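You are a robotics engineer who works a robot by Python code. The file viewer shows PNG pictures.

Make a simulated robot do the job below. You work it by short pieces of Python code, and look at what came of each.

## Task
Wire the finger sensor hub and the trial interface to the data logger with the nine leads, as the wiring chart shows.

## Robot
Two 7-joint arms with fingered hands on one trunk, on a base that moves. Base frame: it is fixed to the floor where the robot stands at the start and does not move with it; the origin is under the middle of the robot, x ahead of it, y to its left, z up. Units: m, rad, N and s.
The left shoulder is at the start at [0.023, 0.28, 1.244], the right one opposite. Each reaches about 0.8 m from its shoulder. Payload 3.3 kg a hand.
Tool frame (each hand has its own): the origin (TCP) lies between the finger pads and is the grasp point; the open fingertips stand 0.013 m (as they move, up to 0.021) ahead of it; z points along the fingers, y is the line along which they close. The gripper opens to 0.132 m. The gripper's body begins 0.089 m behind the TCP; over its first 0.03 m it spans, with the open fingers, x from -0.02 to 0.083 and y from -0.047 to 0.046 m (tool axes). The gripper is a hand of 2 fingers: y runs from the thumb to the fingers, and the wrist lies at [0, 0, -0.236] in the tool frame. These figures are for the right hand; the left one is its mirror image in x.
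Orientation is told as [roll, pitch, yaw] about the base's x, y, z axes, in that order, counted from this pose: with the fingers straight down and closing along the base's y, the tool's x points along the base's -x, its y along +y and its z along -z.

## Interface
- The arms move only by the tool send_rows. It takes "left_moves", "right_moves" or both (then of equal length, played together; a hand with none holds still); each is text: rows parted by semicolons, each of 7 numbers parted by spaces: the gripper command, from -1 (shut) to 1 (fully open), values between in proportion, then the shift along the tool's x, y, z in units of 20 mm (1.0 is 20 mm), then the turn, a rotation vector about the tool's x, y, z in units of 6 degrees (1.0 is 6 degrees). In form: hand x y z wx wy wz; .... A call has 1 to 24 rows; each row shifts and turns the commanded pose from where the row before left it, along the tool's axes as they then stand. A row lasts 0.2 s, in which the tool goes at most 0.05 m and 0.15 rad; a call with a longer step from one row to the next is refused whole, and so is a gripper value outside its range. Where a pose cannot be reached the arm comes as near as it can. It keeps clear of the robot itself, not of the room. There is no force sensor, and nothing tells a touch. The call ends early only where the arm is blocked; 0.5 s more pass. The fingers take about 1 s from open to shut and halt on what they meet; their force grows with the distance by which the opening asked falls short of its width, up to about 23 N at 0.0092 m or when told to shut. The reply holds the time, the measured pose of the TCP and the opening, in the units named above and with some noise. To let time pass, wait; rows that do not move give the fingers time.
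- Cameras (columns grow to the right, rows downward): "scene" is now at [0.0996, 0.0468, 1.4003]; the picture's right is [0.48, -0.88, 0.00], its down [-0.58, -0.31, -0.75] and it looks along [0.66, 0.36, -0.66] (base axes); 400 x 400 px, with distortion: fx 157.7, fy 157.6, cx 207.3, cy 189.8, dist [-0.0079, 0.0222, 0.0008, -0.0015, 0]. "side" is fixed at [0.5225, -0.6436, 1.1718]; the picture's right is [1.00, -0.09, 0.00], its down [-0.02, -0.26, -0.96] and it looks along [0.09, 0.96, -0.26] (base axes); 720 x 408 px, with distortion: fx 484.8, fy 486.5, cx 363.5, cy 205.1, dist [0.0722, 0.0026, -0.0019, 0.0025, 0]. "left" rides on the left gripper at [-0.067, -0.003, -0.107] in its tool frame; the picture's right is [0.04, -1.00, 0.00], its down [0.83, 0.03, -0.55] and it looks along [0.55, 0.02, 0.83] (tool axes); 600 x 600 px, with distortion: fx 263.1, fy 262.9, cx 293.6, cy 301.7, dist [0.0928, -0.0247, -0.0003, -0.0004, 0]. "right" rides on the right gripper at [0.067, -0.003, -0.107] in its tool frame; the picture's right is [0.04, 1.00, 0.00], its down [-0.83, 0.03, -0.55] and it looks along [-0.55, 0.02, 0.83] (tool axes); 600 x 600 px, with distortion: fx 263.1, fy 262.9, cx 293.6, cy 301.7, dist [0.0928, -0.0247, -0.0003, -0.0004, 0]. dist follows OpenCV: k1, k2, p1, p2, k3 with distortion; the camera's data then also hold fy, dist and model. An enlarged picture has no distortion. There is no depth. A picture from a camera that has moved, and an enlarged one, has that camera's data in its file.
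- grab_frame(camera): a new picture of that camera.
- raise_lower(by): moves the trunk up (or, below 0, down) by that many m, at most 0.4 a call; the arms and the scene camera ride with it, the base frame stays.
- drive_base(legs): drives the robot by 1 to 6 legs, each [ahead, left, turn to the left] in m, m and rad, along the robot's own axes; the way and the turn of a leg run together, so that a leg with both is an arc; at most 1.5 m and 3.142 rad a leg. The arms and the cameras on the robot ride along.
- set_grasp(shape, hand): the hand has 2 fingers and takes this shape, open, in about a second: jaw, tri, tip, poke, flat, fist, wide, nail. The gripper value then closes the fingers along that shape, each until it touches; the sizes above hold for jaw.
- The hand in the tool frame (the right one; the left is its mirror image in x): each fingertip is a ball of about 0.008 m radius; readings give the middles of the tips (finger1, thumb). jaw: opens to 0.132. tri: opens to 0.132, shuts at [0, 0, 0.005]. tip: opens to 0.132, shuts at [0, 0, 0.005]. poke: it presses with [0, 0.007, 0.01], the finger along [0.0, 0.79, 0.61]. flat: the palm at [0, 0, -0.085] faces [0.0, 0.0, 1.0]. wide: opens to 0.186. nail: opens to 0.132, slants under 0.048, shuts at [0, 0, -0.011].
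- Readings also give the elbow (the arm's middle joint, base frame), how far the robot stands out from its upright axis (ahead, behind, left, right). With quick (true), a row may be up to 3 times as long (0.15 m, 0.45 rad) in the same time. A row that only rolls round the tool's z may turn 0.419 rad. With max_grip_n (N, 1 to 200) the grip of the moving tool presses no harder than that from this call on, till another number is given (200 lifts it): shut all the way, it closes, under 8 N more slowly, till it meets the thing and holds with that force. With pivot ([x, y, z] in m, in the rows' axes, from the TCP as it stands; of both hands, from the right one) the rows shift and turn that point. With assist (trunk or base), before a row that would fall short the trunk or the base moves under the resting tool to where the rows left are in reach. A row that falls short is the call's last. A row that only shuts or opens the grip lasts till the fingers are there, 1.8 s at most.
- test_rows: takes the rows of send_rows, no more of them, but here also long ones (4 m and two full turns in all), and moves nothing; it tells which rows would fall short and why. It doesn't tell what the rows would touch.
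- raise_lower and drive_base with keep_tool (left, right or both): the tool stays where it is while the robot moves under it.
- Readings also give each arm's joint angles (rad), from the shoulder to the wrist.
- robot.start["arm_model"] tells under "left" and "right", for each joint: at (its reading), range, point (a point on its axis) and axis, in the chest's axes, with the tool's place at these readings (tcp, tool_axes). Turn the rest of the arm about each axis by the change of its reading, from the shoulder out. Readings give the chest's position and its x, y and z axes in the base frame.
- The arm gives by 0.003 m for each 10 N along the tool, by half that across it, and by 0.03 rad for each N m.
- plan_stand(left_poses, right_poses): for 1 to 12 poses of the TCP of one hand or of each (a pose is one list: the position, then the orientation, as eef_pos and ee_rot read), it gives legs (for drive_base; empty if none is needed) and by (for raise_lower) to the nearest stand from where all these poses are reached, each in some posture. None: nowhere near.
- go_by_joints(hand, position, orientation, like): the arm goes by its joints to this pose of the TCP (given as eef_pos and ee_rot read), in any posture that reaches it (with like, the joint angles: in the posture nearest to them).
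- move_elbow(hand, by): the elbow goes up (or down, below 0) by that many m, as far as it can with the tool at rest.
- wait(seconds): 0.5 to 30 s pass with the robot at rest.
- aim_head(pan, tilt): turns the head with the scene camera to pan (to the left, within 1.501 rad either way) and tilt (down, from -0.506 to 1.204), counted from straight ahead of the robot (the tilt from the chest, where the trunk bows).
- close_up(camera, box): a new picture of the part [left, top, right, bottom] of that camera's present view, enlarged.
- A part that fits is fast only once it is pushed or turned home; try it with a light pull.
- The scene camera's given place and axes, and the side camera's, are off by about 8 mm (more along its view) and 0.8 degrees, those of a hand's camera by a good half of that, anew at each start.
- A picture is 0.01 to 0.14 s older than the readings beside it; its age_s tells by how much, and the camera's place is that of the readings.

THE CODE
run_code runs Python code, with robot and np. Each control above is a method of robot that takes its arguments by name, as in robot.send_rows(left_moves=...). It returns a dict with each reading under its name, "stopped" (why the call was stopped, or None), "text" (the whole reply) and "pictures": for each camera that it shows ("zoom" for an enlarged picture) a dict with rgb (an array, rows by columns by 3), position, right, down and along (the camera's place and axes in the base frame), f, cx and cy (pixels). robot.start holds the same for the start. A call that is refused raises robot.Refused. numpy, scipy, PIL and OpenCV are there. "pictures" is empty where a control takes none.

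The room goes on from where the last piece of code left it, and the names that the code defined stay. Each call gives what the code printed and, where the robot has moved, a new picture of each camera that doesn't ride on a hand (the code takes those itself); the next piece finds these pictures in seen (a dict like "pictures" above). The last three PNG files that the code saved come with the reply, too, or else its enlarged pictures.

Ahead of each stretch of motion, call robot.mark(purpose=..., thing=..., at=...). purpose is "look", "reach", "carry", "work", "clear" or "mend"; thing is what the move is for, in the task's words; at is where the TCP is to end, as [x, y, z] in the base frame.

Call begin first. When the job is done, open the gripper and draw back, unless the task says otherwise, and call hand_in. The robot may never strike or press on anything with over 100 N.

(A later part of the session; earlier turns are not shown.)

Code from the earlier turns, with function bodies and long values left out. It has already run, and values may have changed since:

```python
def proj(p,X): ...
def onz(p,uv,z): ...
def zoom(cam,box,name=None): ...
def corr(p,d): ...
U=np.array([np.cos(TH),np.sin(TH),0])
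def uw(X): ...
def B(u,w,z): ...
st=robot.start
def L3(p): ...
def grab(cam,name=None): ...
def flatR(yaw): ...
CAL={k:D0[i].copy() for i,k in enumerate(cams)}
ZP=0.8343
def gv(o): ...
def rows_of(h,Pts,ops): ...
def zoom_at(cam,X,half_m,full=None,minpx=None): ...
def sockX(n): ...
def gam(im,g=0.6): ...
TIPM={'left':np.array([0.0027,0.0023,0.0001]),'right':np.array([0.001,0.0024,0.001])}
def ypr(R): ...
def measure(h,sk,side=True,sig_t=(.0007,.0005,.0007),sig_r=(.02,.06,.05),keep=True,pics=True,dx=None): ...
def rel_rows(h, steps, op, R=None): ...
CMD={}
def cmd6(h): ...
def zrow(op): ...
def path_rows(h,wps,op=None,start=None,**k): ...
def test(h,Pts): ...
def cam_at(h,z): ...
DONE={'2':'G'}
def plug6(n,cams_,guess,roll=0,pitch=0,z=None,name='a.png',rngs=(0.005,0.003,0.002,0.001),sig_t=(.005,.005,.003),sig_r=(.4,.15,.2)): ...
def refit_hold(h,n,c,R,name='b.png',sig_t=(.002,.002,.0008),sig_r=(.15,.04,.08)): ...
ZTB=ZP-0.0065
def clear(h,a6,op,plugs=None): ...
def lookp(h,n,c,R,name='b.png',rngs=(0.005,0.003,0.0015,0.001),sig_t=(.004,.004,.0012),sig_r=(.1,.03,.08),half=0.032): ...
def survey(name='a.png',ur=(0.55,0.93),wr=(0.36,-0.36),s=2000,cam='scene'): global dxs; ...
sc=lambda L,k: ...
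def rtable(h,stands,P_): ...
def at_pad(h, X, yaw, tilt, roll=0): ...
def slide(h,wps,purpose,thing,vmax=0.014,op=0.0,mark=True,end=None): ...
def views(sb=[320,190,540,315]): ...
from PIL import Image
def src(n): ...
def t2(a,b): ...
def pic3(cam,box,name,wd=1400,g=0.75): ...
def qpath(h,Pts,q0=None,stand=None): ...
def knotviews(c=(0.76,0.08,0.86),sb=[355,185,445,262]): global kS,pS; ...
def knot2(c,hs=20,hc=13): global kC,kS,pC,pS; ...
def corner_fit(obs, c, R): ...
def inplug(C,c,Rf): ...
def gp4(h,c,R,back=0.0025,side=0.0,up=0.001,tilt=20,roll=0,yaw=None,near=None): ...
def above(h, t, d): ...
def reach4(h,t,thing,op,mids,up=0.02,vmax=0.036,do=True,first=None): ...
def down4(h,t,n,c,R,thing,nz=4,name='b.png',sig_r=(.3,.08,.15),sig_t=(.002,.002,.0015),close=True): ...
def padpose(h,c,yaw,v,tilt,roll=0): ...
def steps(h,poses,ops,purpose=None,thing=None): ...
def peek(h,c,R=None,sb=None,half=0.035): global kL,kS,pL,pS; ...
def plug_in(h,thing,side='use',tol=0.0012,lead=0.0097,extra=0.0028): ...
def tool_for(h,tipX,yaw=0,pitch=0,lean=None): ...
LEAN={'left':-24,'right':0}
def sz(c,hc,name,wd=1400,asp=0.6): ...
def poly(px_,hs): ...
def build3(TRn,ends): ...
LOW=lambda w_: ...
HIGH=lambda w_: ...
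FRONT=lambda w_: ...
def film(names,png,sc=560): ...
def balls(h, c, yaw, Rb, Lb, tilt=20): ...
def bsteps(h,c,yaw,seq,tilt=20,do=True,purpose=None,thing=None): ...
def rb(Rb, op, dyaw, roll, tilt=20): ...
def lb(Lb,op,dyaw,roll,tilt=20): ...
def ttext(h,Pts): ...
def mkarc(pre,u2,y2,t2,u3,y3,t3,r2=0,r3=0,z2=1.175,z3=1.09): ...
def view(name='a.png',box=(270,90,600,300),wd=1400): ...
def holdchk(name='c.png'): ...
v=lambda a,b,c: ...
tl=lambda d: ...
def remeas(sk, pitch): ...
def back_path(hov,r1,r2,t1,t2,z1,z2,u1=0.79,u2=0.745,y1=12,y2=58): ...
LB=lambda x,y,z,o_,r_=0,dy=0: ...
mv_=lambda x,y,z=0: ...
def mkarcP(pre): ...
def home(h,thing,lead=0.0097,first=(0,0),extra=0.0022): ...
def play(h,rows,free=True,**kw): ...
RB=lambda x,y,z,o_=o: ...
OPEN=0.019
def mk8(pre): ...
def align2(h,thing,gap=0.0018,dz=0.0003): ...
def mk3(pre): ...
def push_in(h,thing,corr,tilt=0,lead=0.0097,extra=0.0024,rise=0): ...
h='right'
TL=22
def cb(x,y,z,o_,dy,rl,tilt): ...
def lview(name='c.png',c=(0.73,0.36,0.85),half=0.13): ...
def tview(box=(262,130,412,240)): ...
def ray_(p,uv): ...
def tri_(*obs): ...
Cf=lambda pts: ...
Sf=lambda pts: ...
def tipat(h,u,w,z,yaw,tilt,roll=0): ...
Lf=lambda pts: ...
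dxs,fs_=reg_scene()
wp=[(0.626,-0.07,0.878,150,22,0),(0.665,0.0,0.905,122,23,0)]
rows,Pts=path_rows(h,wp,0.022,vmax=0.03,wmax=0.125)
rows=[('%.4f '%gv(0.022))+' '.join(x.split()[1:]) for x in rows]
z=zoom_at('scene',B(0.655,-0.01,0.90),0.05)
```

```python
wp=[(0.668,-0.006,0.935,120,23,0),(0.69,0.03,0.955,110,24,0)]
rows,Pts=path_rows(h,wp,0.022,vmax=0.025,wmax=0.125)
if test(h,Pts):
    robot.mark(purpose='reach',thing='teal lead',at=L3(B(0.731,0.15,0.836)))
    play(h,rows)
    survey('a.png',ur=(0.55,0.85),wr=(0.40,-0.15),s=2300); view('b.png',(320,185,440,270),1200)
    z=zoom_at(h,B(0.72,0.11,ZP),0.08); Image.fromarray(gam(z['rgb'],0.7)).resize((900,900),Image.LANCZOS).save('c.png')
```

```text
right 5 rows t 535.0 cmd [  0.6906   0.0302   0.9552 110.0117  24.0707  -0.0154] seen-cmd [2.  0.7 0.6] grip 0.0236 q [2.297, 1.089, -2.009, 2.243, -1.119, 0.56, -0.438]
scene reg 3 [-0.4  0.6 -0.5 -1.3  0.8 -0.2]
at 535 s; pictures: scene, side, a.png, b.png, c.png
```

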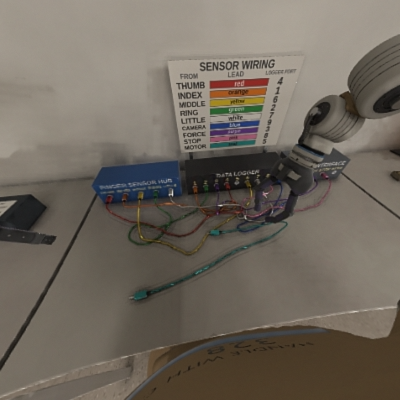

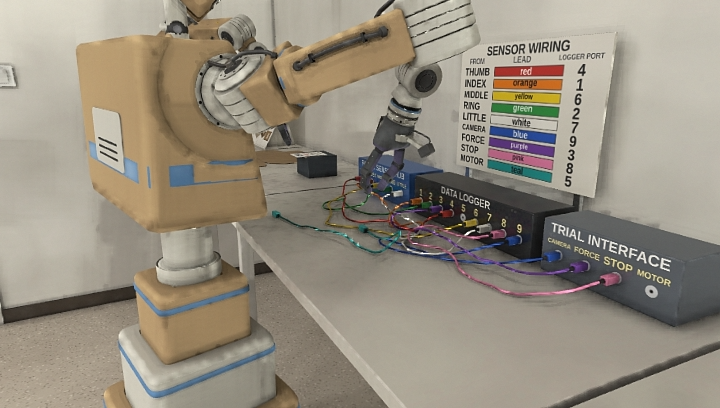

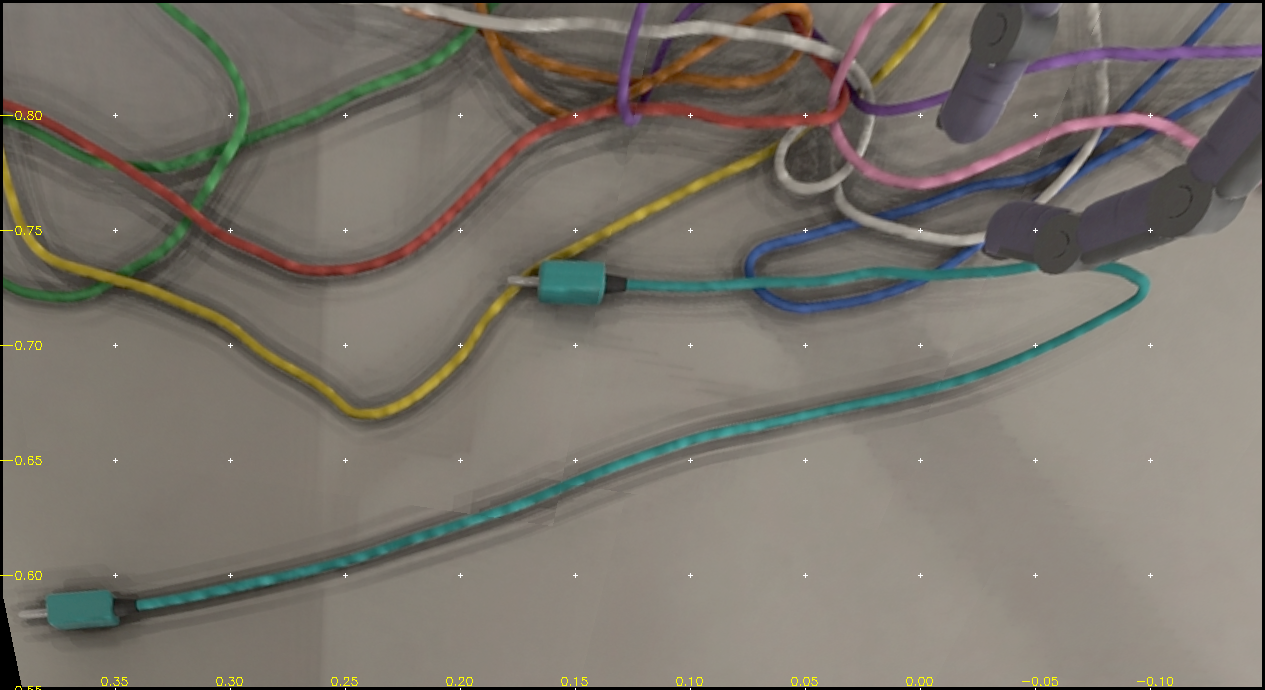

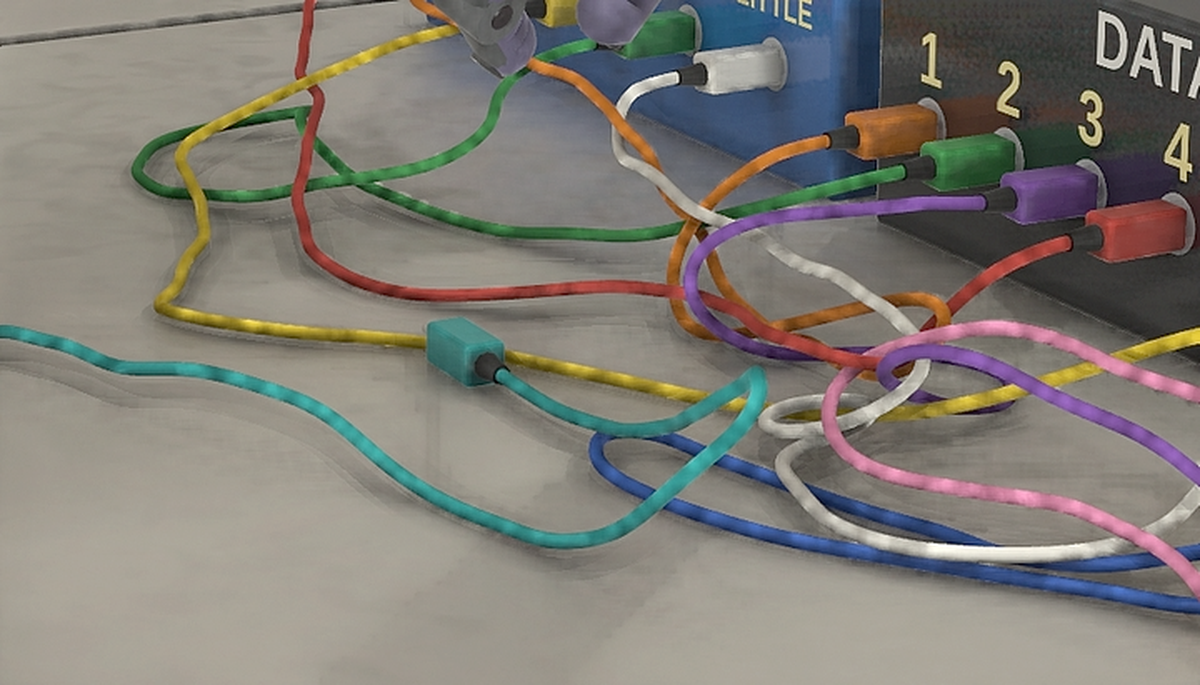

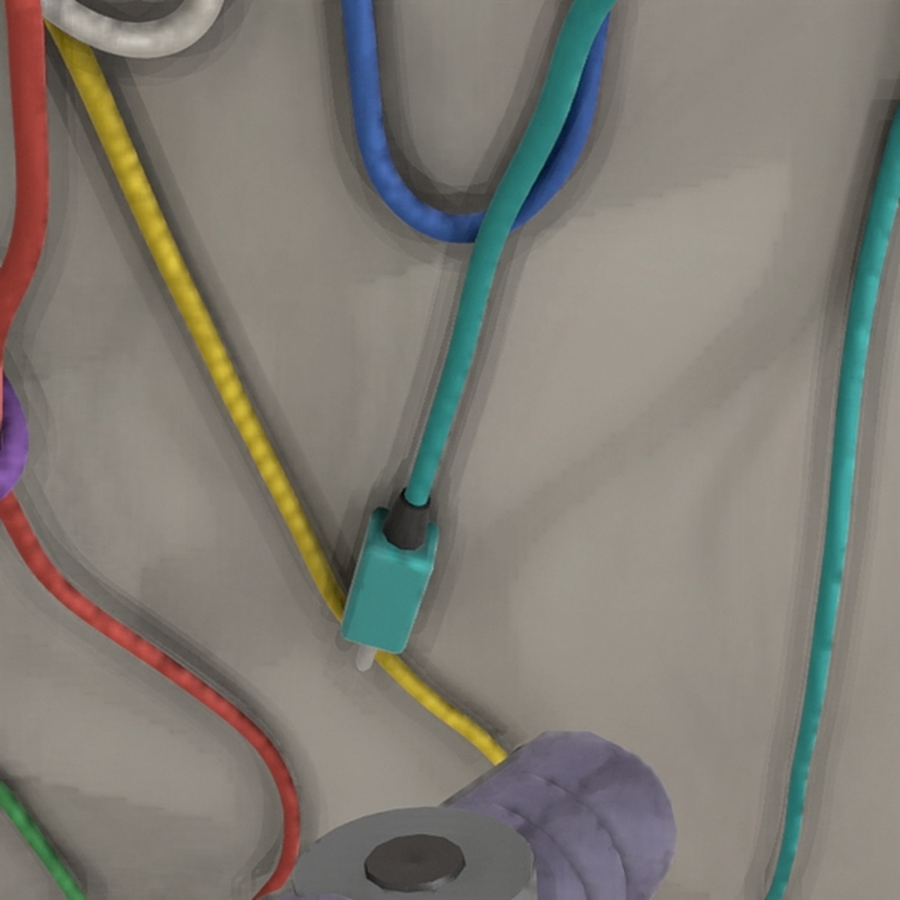

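```python
print(TL, OPEN, LEAN, DONE)
c,R=plug6('T1',[('right',None),('scene',dxs),('side',None)],(0.727,0.151,88))
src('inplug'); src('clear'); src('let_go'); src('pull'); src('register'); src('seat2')
z=zoom_at(h,B(0.72,0.11,ZP),0.08); pL=cam_at(h,z); kL=z['rgb'].shape[1]/900
for uv in [(130,180),(200,340),(265,460),(310,555),(335,605),(400,672),(460,725)]:
    X=onz(pL,np.array(uv)*kL,ZTB+0.0022); print(uw(X).round(4),(R.T@(X-c)*1000).round(1))
```

```text
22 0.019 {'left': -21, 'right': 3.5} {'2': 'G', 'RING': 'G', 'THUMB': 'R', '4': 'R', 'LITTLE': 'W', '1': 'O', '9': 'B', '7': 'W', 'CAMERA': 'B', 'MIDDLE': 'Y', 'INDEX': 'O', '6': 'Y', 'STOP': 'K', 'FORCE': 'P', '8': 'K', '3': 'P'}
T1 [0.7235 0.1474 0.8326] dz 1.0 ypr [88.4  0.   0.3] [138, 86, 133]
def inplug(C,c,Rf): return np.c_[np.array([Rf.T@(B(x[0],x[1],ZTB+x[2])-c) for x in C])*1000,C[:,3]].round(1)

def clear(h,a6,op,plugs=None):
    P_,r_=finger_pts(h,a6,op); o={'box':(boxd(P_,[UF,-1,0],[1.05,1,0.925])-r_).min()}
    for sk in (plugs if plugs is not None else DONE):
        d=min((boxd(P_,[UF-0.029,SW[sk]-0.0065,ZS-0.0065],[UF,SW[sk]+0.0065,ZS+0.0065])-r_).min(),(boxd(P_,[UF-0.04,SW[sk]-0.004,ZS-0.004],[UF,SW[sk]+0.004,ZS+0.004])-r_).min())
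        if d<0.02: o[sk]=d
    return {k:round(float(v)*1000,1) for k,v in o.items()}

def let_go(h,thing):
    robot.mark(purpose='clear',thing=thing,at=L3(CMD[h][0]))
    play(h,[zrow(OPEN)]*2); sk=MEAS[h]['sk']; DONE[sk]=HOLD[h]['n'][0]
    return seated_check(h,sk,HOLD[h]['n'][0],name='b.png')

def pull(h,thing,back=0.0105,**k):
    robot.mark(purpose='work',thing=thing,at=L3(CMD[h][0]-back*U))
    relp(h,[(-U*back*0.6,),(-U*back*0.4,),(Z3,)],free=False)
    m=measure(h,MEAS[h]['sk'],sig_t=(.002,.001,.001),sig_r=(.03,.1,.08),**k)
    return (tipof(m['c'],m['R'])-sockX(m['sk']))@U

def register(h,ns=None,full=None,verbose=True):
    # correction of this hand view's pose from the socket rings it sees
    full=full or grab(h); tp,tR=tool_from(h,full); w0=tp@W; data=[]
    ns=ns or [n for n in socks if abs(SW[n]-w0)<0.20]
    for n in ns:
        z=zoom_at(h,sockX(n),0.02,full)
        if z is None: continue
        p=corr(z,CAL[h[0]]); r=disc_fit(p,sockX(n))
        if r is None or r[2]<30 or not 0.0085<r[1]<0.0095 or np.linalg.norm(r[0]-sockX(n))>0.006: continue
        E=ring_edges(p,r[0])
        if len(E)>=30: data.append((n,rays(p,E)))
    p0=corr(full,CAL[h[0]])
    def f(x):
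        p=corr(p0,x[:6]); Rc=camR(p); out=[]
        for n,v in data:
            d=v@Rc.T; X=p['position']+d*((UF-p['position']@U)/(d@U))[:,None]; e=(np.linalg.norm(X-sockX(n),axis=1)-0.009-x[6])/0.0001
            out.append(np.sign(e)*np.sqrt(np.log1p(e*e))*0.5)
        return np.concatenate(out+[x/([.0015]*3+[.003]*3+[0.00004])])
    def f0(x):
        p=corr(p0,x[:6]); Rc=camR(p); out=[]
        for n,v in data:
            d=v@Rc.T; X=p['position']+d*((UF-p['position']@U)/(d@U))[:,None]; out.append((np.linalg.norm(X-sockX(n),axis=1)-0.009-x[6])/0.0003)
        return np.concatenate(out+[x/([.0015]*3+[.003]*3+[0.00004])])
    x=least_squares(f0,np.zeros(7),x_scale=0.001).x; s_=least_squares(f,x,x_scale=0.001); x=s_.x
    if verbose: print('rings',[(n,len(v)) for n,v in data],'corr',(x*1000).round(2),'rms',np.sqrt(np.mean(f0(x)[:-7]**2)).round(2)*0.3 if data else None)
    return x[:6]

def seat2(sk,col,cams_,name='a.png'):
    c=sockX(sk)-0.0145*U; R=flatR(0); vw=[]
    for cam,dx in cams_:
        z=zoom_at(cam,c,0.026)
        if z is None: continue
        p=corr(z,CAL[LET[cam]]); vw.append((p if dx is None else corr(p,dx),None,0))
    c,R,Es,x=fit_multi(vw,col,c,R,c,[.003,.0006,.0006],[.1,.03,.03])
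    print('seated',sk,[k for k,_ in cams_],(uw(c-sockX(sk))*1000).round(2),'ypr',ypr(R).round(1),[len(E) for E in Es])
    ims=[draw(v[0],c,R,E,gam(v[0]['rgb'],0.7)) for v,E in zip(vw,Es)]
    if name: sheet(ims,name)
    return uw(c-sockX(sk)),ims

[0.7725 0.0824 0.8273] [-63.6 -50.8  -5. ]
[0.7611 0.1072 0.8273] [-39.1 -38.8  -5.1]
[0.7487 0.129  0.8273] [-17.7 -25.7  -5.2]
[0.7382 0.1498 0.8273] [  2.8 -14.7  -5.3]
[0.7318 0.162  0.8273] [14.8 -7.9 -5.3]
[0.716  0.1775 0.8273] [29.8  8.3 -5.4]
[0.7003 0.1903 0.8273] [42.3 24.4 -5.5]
at 535 s; pictures: a.png
```

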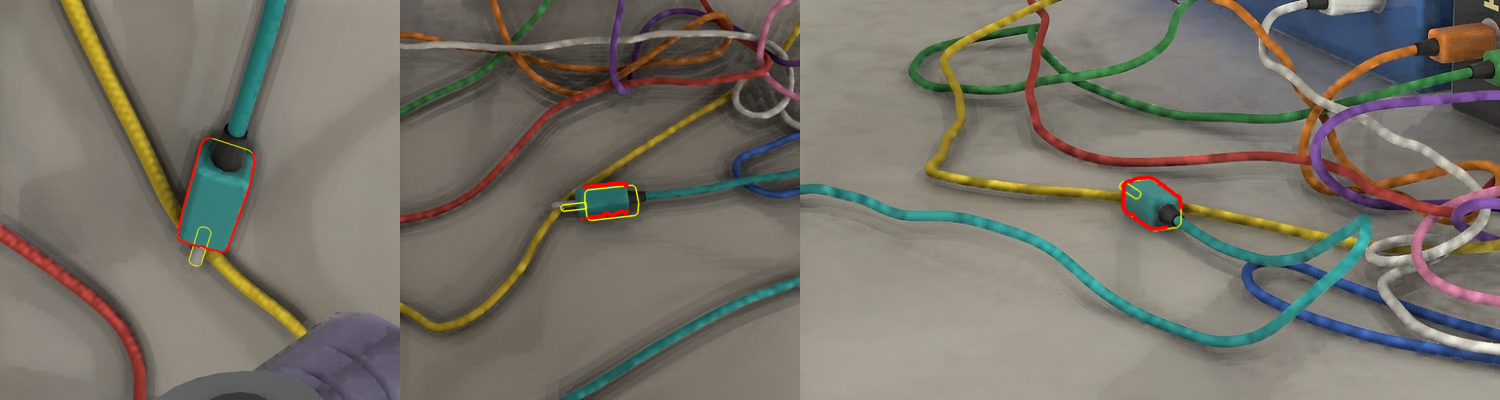

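```python
TL=23
c=B(0.7255,0.149,ZP); R=flatR(np.radians(88.3)); yaw=88.3
hov=balls(h,c,yaw,*rb((-24,-17,22),0.022,0,0,tilt=TL),tilt=TL)[0]
rows,Pts=path_rows(h,[(0.712,0.085,0.915,97,23,0),hov],0.022,vmax=0.034,wmax=0.125)
if test(h,Pts):
    robot.mark(purpose='reach',thing='teal lead',at=L3(c))
    play(h,rows); c,R=lookp(h,'T1',c,R)
```

```text
right 6 rows t 536.8 cmd [ 0.7259  0.1242  0.8538 88.3082 22.964  -0.0331] seen-cmd [ 0.2  1.3 -0.9] grip 0.0239 q [1.922, 0.761, -2.032, 2.183, -0.846, 0.019, 0.058]
plug [0.7239 0.149  0.8308] moved [-1.6  0.  -0.8] dz -0.8 ypr [88.2  0.7 -0. ] 137
at 537 s; pictures: scene, side, b.png
```

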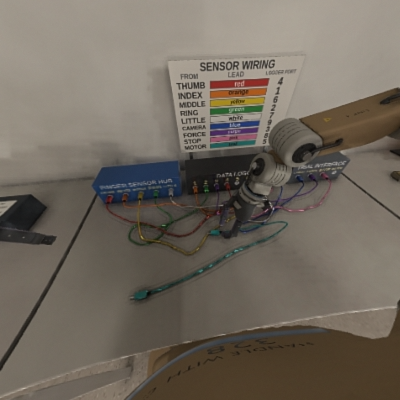

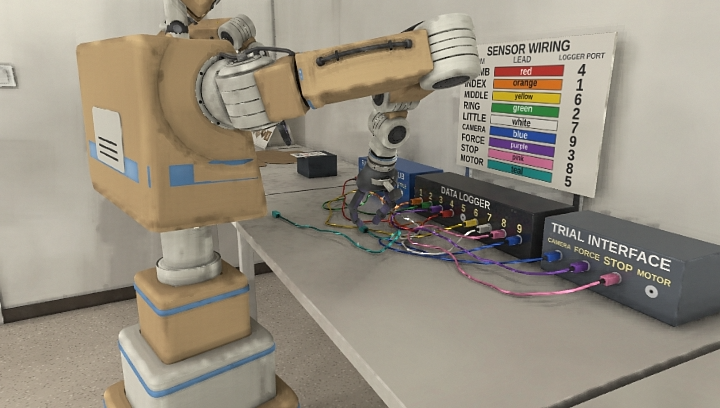

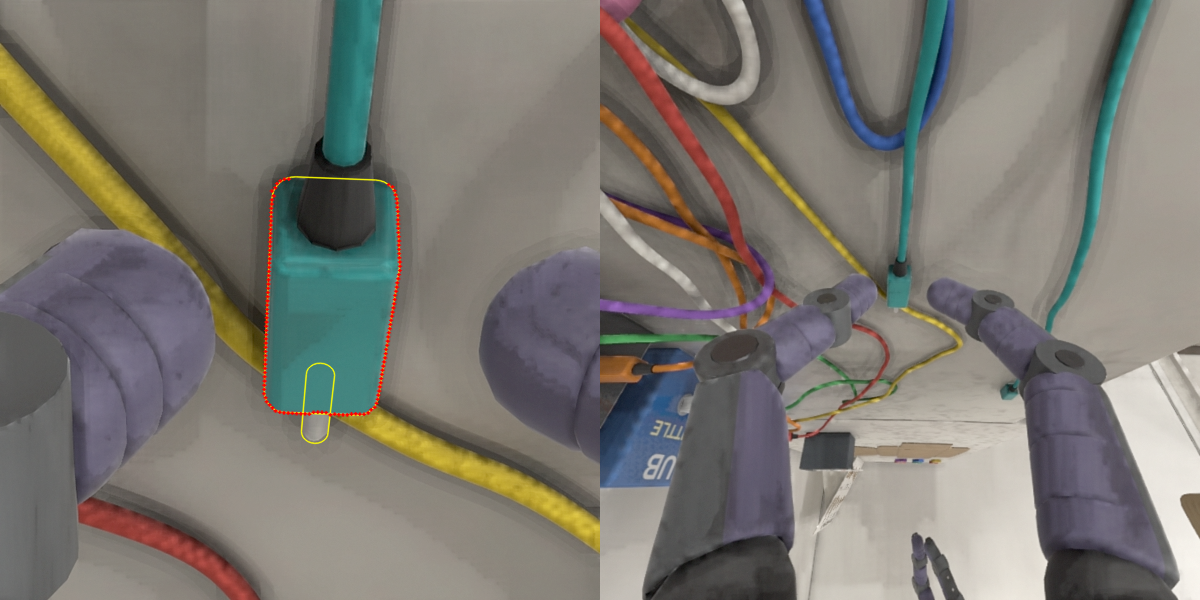

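```python
yaw=ypr(R)[0]
wp=[balls(h,c,yaw,*rb((x_,-16.3,z_),0.022,0,0,tilt=TL),tilt=TL)[0] for x_,z_ in [(-24,12),(-23.5,4),(-22.5,1.5),(-13,1.3),(-3.5,1.5)]]
rows,Pts=steps(h,wp,0.022) if False else (rows_of(h,np.vstack([cmd6(h)]+wp),[0.022]*5),np.vstack([cmd6(h)]+wp))
if test(h,Pts):
    play(h,rows,free=False); c,R=lookp(h,'T1',c,R,rngs=(0.003,0.0015,0.001))
```

```text
right 5 rows t 538.2 cmd [ 0.7241  0.1444  0.8335 88.2105 23.0001 -0.0004] seen-cmd [2.2 1.  1. ] grip 0.0202 q [1.869, 0.679, -2.051, 2.14, -0.799, -0.037, 0.073]
plug [0.7226 0.1497 0.8293] moved [-1.3  0.7 -1.5] dz -2.3 ypr [88.1  0.7 -0.1] 136
at 538 s; pictures: scene, side, b.png
```

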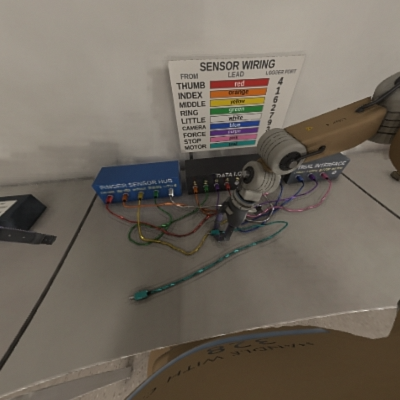

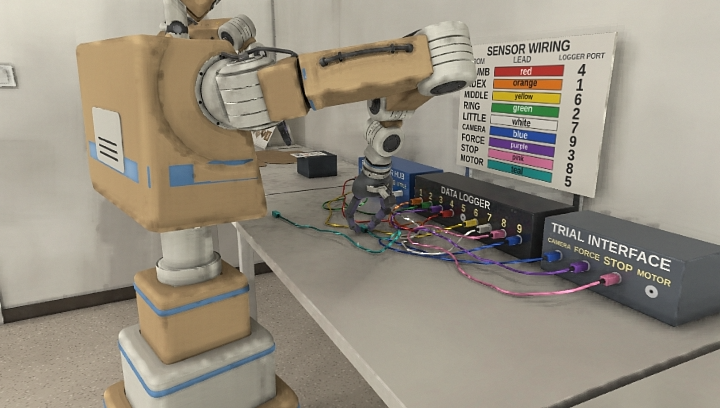

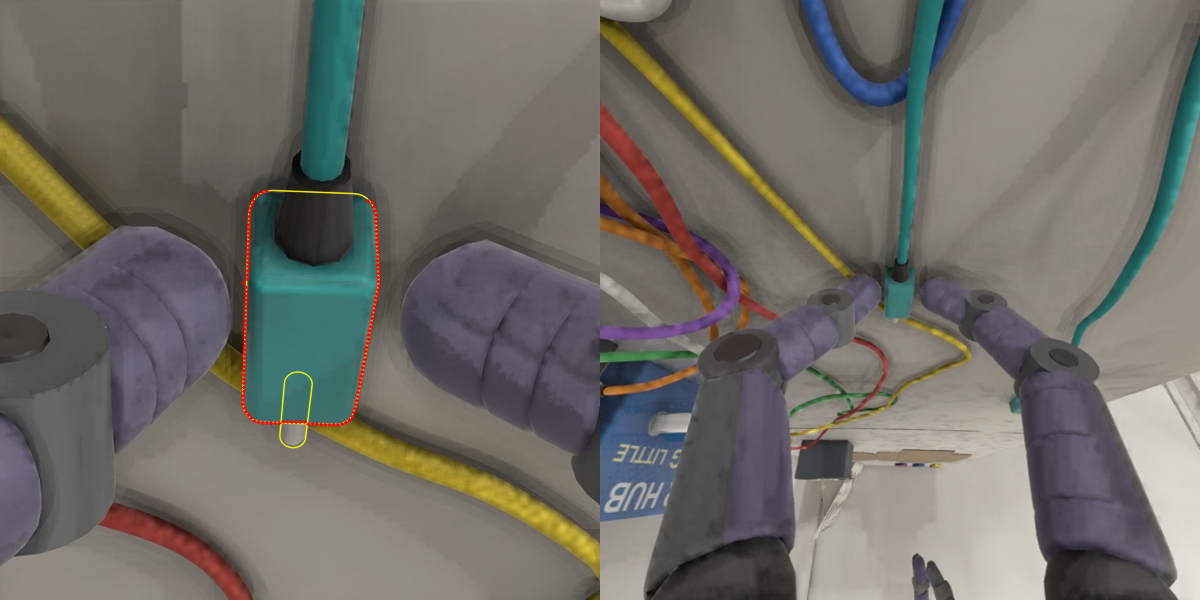

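```python
z=zoom_at(h,c,0.032); p=cam_at(h,z); k_=z['rgb'].shape[1]/600
for uv in [(5,135),(50,180),(95,228),(228,365),(325,432),(400,455),(500,485)]:
    X=onz(p,np.array(uv)*k_,c[2]-0.0043); print((R.T@(X-c)*1000).round(1))
tp,tR=CMD[h]; o=st[h+'_grip_width']/2+0.008
print('balls',[(R.T@(tp+tR@(TIPM[h]+np.array([0,s_*o,0]))-c)*1000).round(1) for s_ in(1,-1)])
p_=corr(grab('side'),CAL['s']); uv=proj(p_,c)[0]; pic3('side',[uv[0]-18,uv[1]-16,uv[0]+22,uv[1]+12],'a.png',1100)
z=zoom_at('scene',c,0.035); Image.fromarray(gam(z['rgb'],0.7)).resize((800,800),Image.LANCZOS).save('c.png')
```

```text
[-22.1 -28.   -4.1]
[-16.1 -24.5  -4.1]
[ -9.1 -20.7  -4.2]
[15.7 -6.7 -4.5]
[30.9  6.3 -4.6]
[36.5 16.9 -4.7]
[44.2 32.1 -4.8]
balls [array([-4.2, 19.5,  1.8]), array([ -4.1, -16.7,   1.8])]
at 538 s; pictures: a.png, c.png
```

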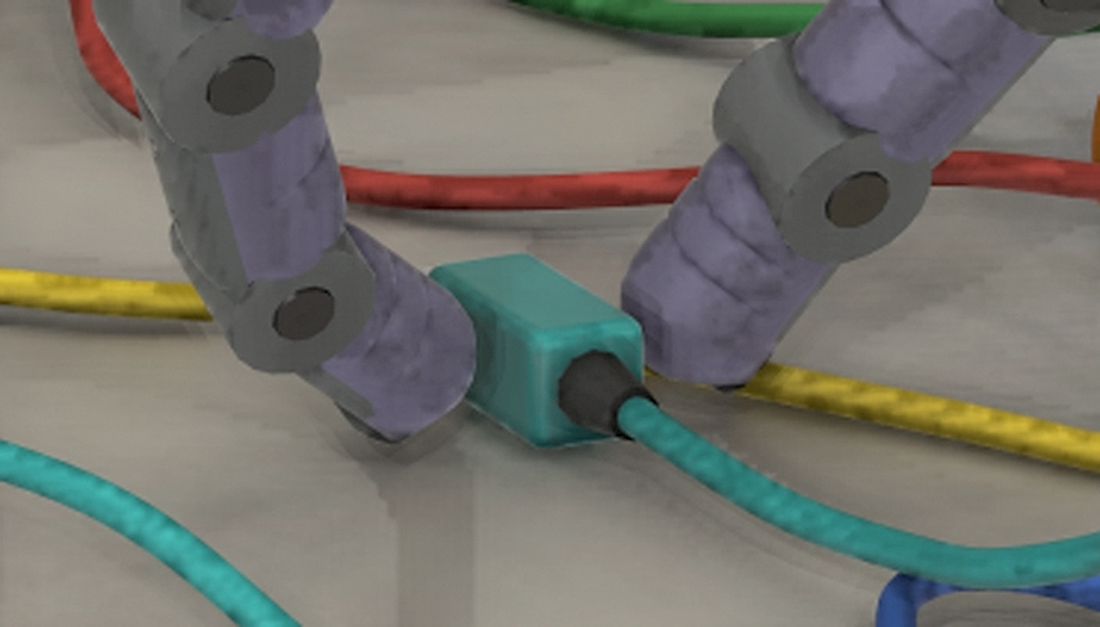

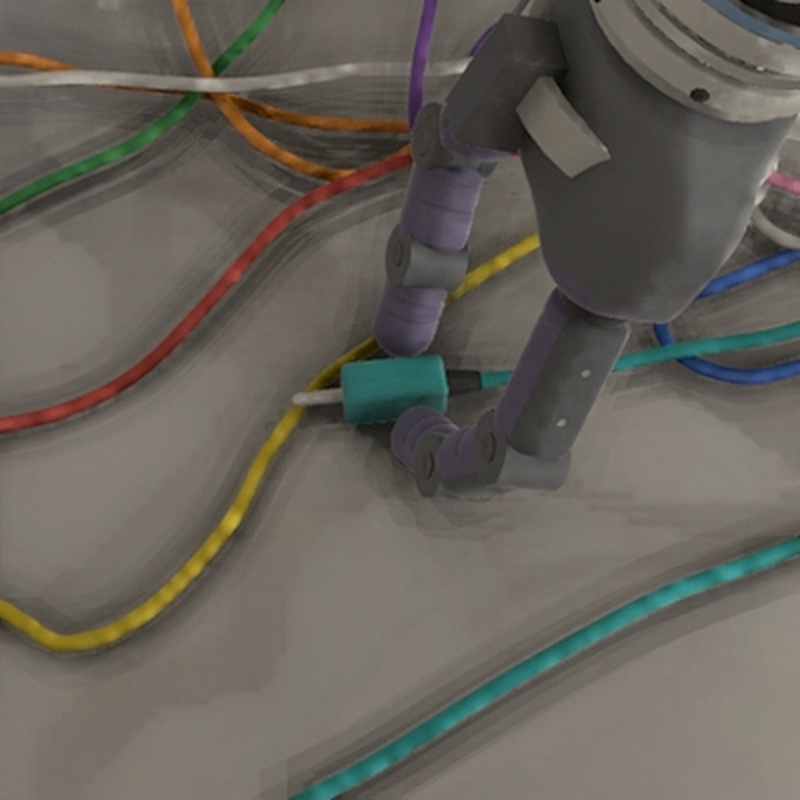

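```python
d=R[:,1]*0.0035+np.array([0,0,-0.0004])
rows=rel_rows(h,[(d,)],0.0185,R=CMD[h][1]).split('; ')
play(h,rows+[zrow(0.0)]*3,free=False)
c=c+R[:,1]*0.0045
print(refit_hold(h,'T1',c,R,sig_t=(.002,.003,.0015)))
p_=corr(grab('side'),CAL['s']); uv=proj(p_,c)[0]; pic3('side',[uv[0]-18,uv[1]-16,uv[0]+22,uv[1]+12],'a.png',1100);
```

```text
right 4 rows t 539.4 cmd [ 0.7206  0.1445  0.8331 88.2105 23.0001 -0.0004] seen-cmd [2.1 1.  1.1] grip 0.0153 q [1.866, 0.681, -2.051, 2.154, -0.799, -0.049, 0.079]
held T1 ypr [87.5  0.4  0.2] dz -1.88 pad in plug frame [-4.   1.4  1. ] 94
False
at 539 s; pictures: scene, side, b.png, a.png
```

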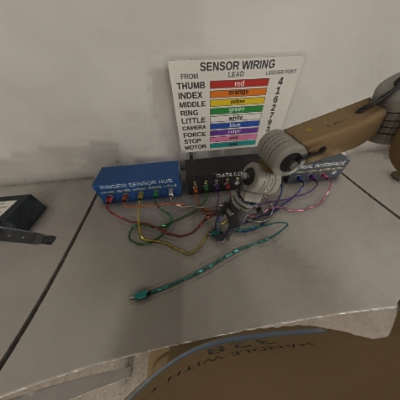

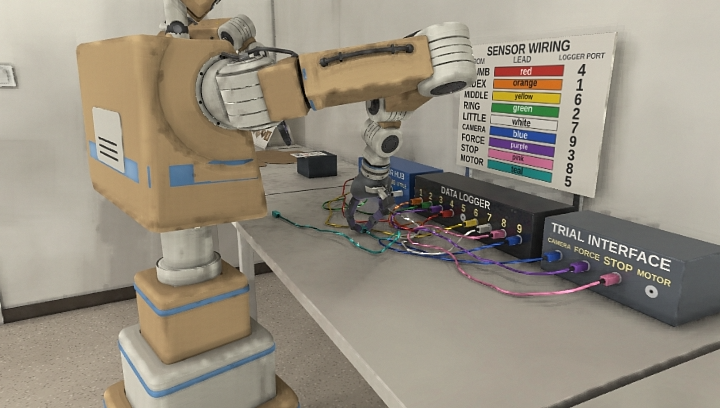

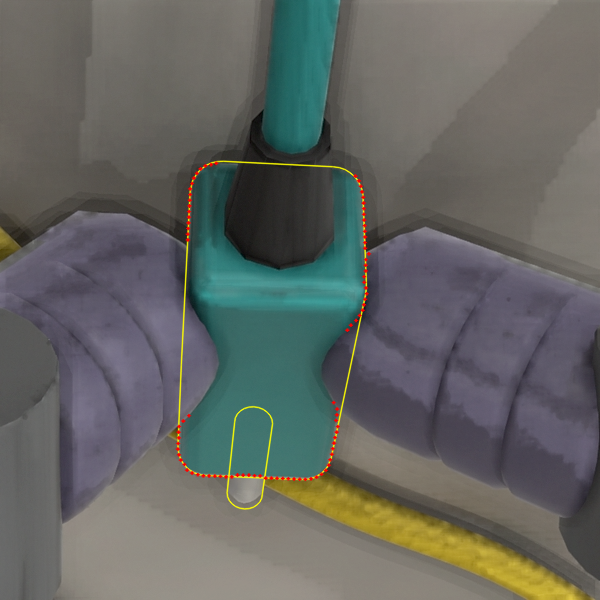

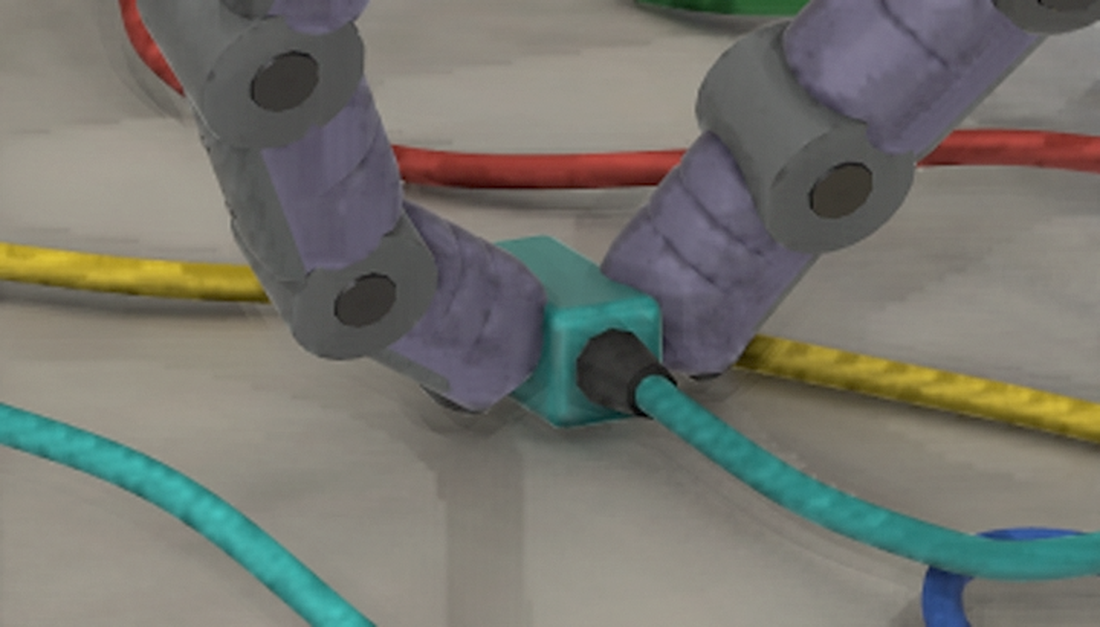

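```python
sk='5'; thing='teal lead'
pre=tool_for(h,sockX(sk)-0.006*U); print(pre.round(4), clear(h,pre+[0.0195,0,0,0,0,0],0.013),clear(h,pre+[0.0195,0,0,0,0,0],OPEN))
a=cmd6(h)
wp1=[(a[0],a[1]-0.002,0.86,87,23,0),(0.765,0.11,0.905,62,23,1),(0.825,0.055,0.915,22,23,2.5)]
wp2=[pre+[-0.012,0.002,0.024,4,0,0],pre]
rows,Pts=path_rows(h,wp1+wp2,0.0,vmax=0.034,wmax=0.125); print(len(rows),test(h,Pts))
rows,Pts=path_rows(h,wp1+[pre+[-0.022,0.006,0.036,7,0,0]],0.0,vmax=0.034,wmax=0.125)
if test(h,Pts):
    robot.mark(purpose='carry',thing=thing,at=L3(B(*pre[:3])))
    play(h,rows); holdchk(); view('a.png',(350,165,500,275),1300)
```

```text
[ 0.8752  0.028   0.8677 -0.7182 22.6357  3.8282] {'box': 9.7, '4': 4.6, '6': 6.1} {'box': 9.6, '4': 2.5, '6': 3.5}
15 True
right 14 rows t 542.6 cmd [ 0.8535  0.0337  0.9035  6.3447 22.6492  3.8058] seen-cmd [ 1.  -1.1 -0.8] grip 0.0141 q [2.08, 0.757, -2.037, 2.028, -1.143, -0.131, 1.316]
held T1 ypr [ 7.5 -0.1  4.2] dz 68.04 pad in plug frame [-4.1  1.5  1.5] 98
slip mm [ 0.1 -0.1  0.5] turn [0.5 0.1 0.4]
at 543 s; pictures: scene, side, c.png, a.png
```

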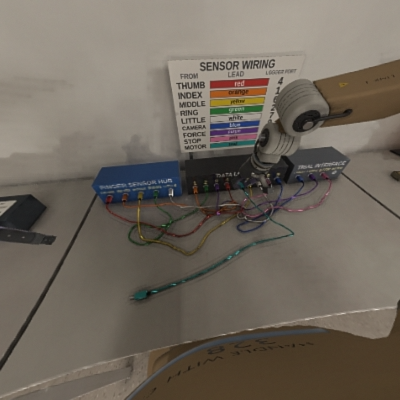

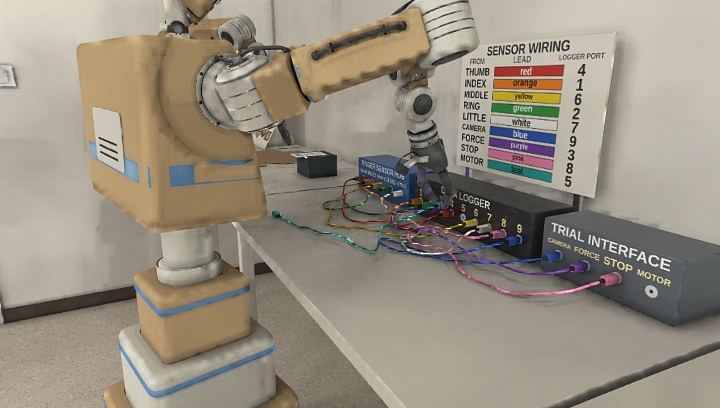

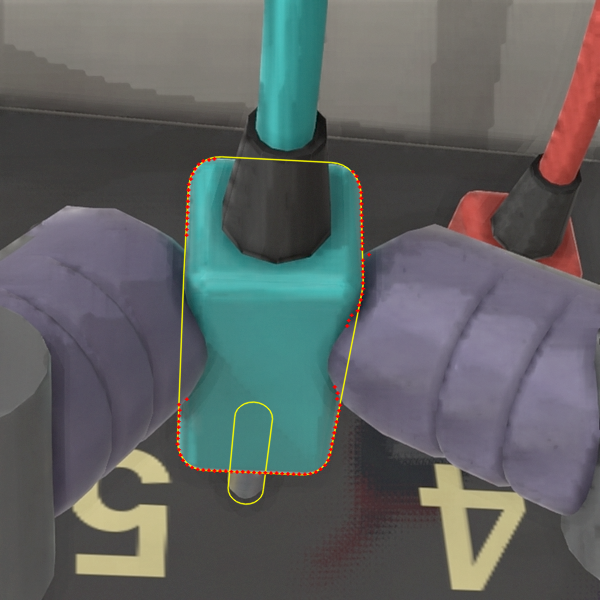

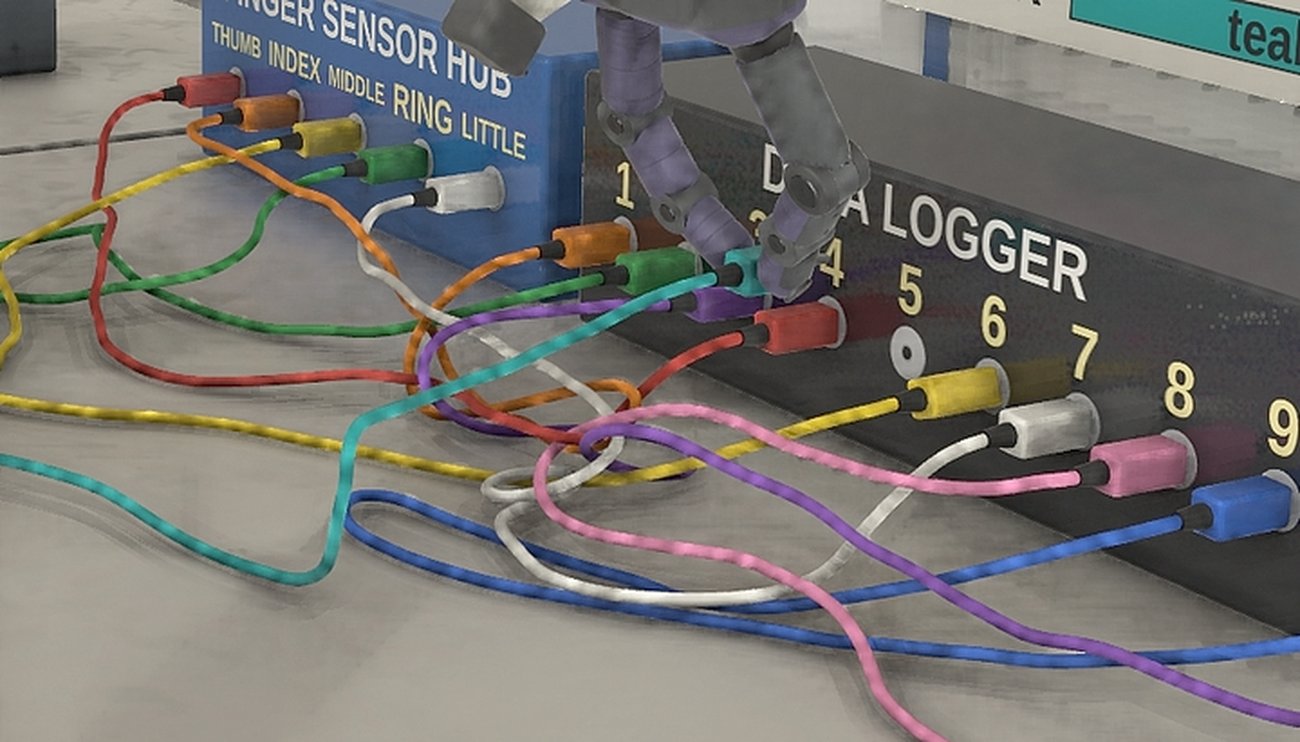

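```python
pre=tool_for(h,sockX(sk)-0.006*U)
rows,Pts=path_rows(h,[pre+[-0.010,0.001,0.013,1,0,0],pre],0.0,vmax=0.02,wmax=0.1)
if test(h,Pts):
    play(h,rows); measure(h,sk,side='use',sig_t=(.001,.0007,.001),sig_r=(.04,.15,.1))
    view('c.png',(400,175,500,260),1000)
```

```text
right 4 rows t 543.9 cmd [ 0.8752  0.028   0.8677 -1.1625 22.6956  3.8587] seen-cmd [ 0.2 -0.4 -1.5] grip 0.0141 q [1.986, 0.702, -2.087, 1.916, -1.089, -0.204, 1.388]
rings [('1', 41), ('2', 47), ('5', 58), ('8', 30)] corr [-0.21 -0.3  -1.01 -0.06 -0.42  1.8   0.03] rms 0.093
hand: change [ 0.06  0.02 -0.06] [-0.3  0.6  0. ] tip-socket [-7.31 -1.22 -1.11] yaw,pitch,roll [-0.  -0.7  4. ] 97
both: tip-socket [-6.64 -1.3  -1.39] yaw,pitch,roll [-0.3 -0.3  3.3] [97, 58]
at 544 s; pictures: scene, side, a.png, c.png
```

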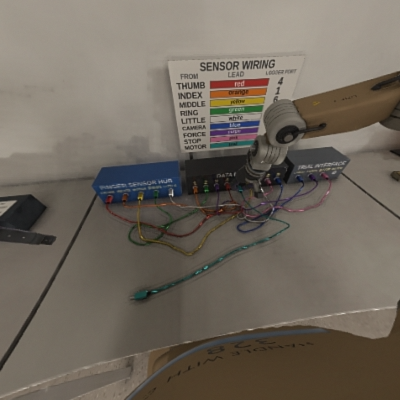

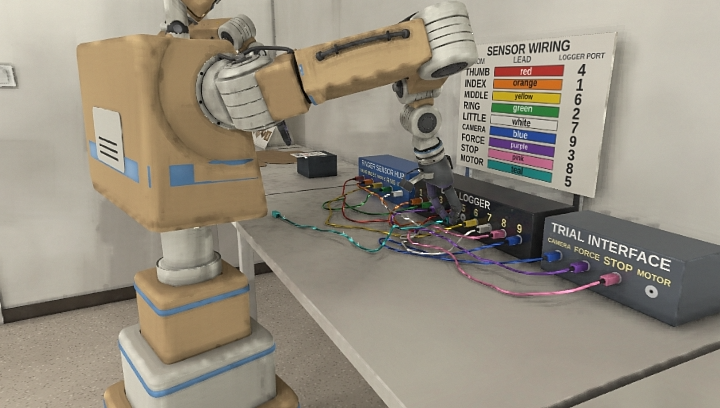

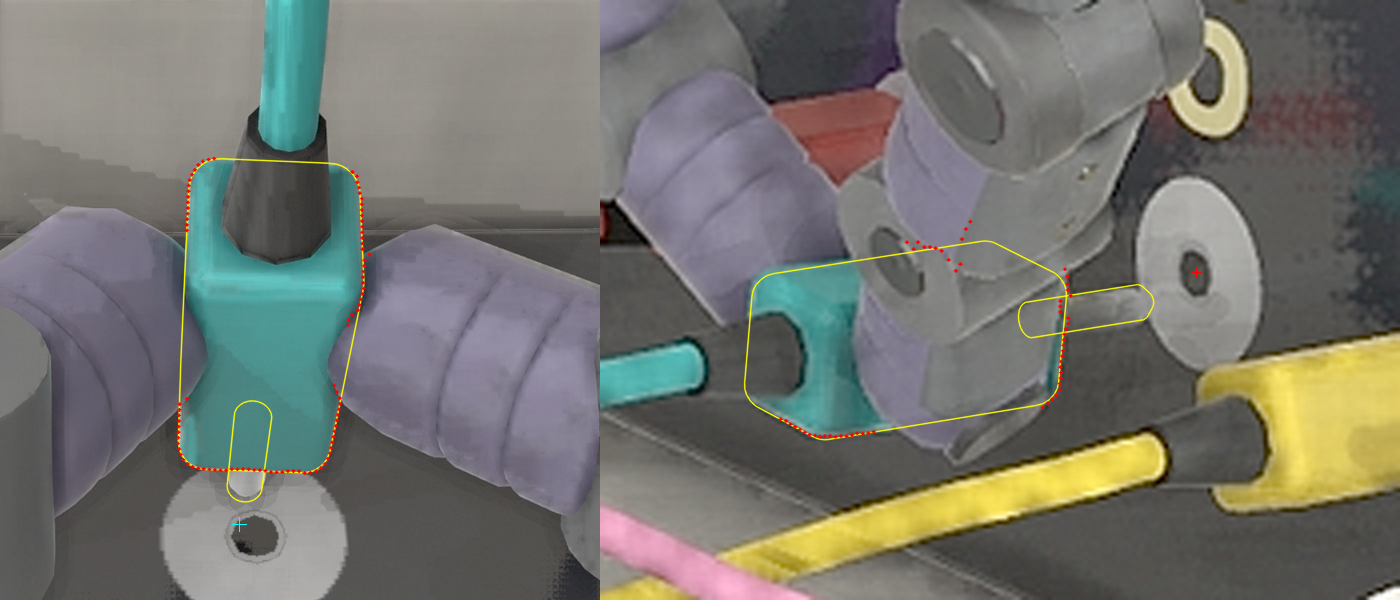

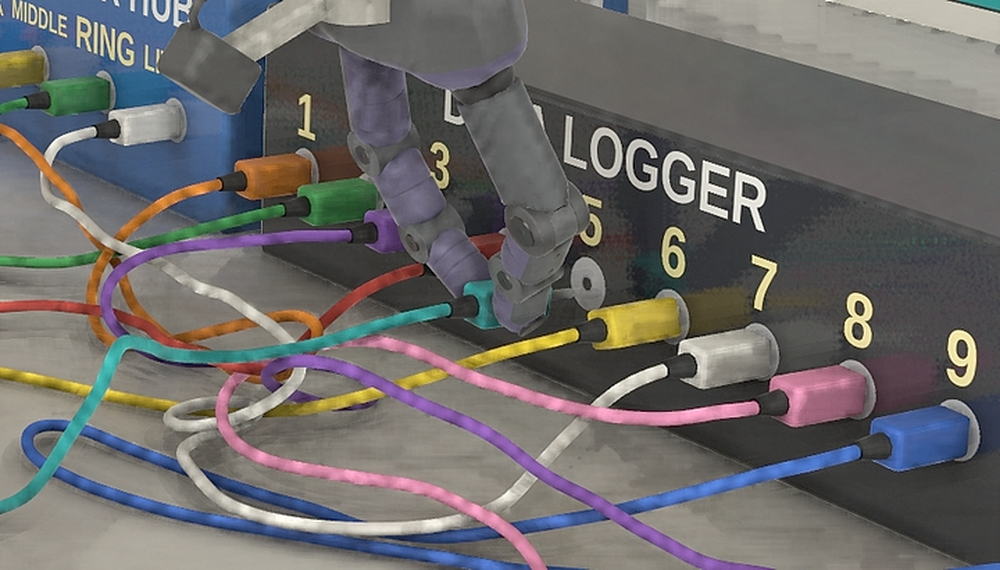

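```python
align2(h,thing)
```

```text
align [4.8 1.3 1.7] [0. 0. 0.]
right 3 rows t 544.6 cmd [ 0.8801  0.0294  0.8695 -1.1828 22.7094  3.8578] seen-cmd [0.2 0.3 0.3] grip 0.0141 q [1.988, 0.693, -2.084, 1.888, -1.089, -0.19, 1.37]
rings [('1', 35), ('2', 47), ('3', 44), ('5', 47), ('8', 30)] corr [-1.44 -0.45 -0.86  0.26  1.82 -0.95  0.03] rms 0.081
hand: change [-0.5  -0.05  0.28] [ 0.7 -0.2  0.2] tip-socket [-2.04 -0.02  1.72] yaw,pitch,roll [-0.1 -0.1  4. ] 97
both: tip-socket [-1.65 -0.07  1.58] yaw,pitch,roll [-0.2  0.1  3.7] [97, 58]
at 545 s; pictures: scene, side, a.png, b.png
```

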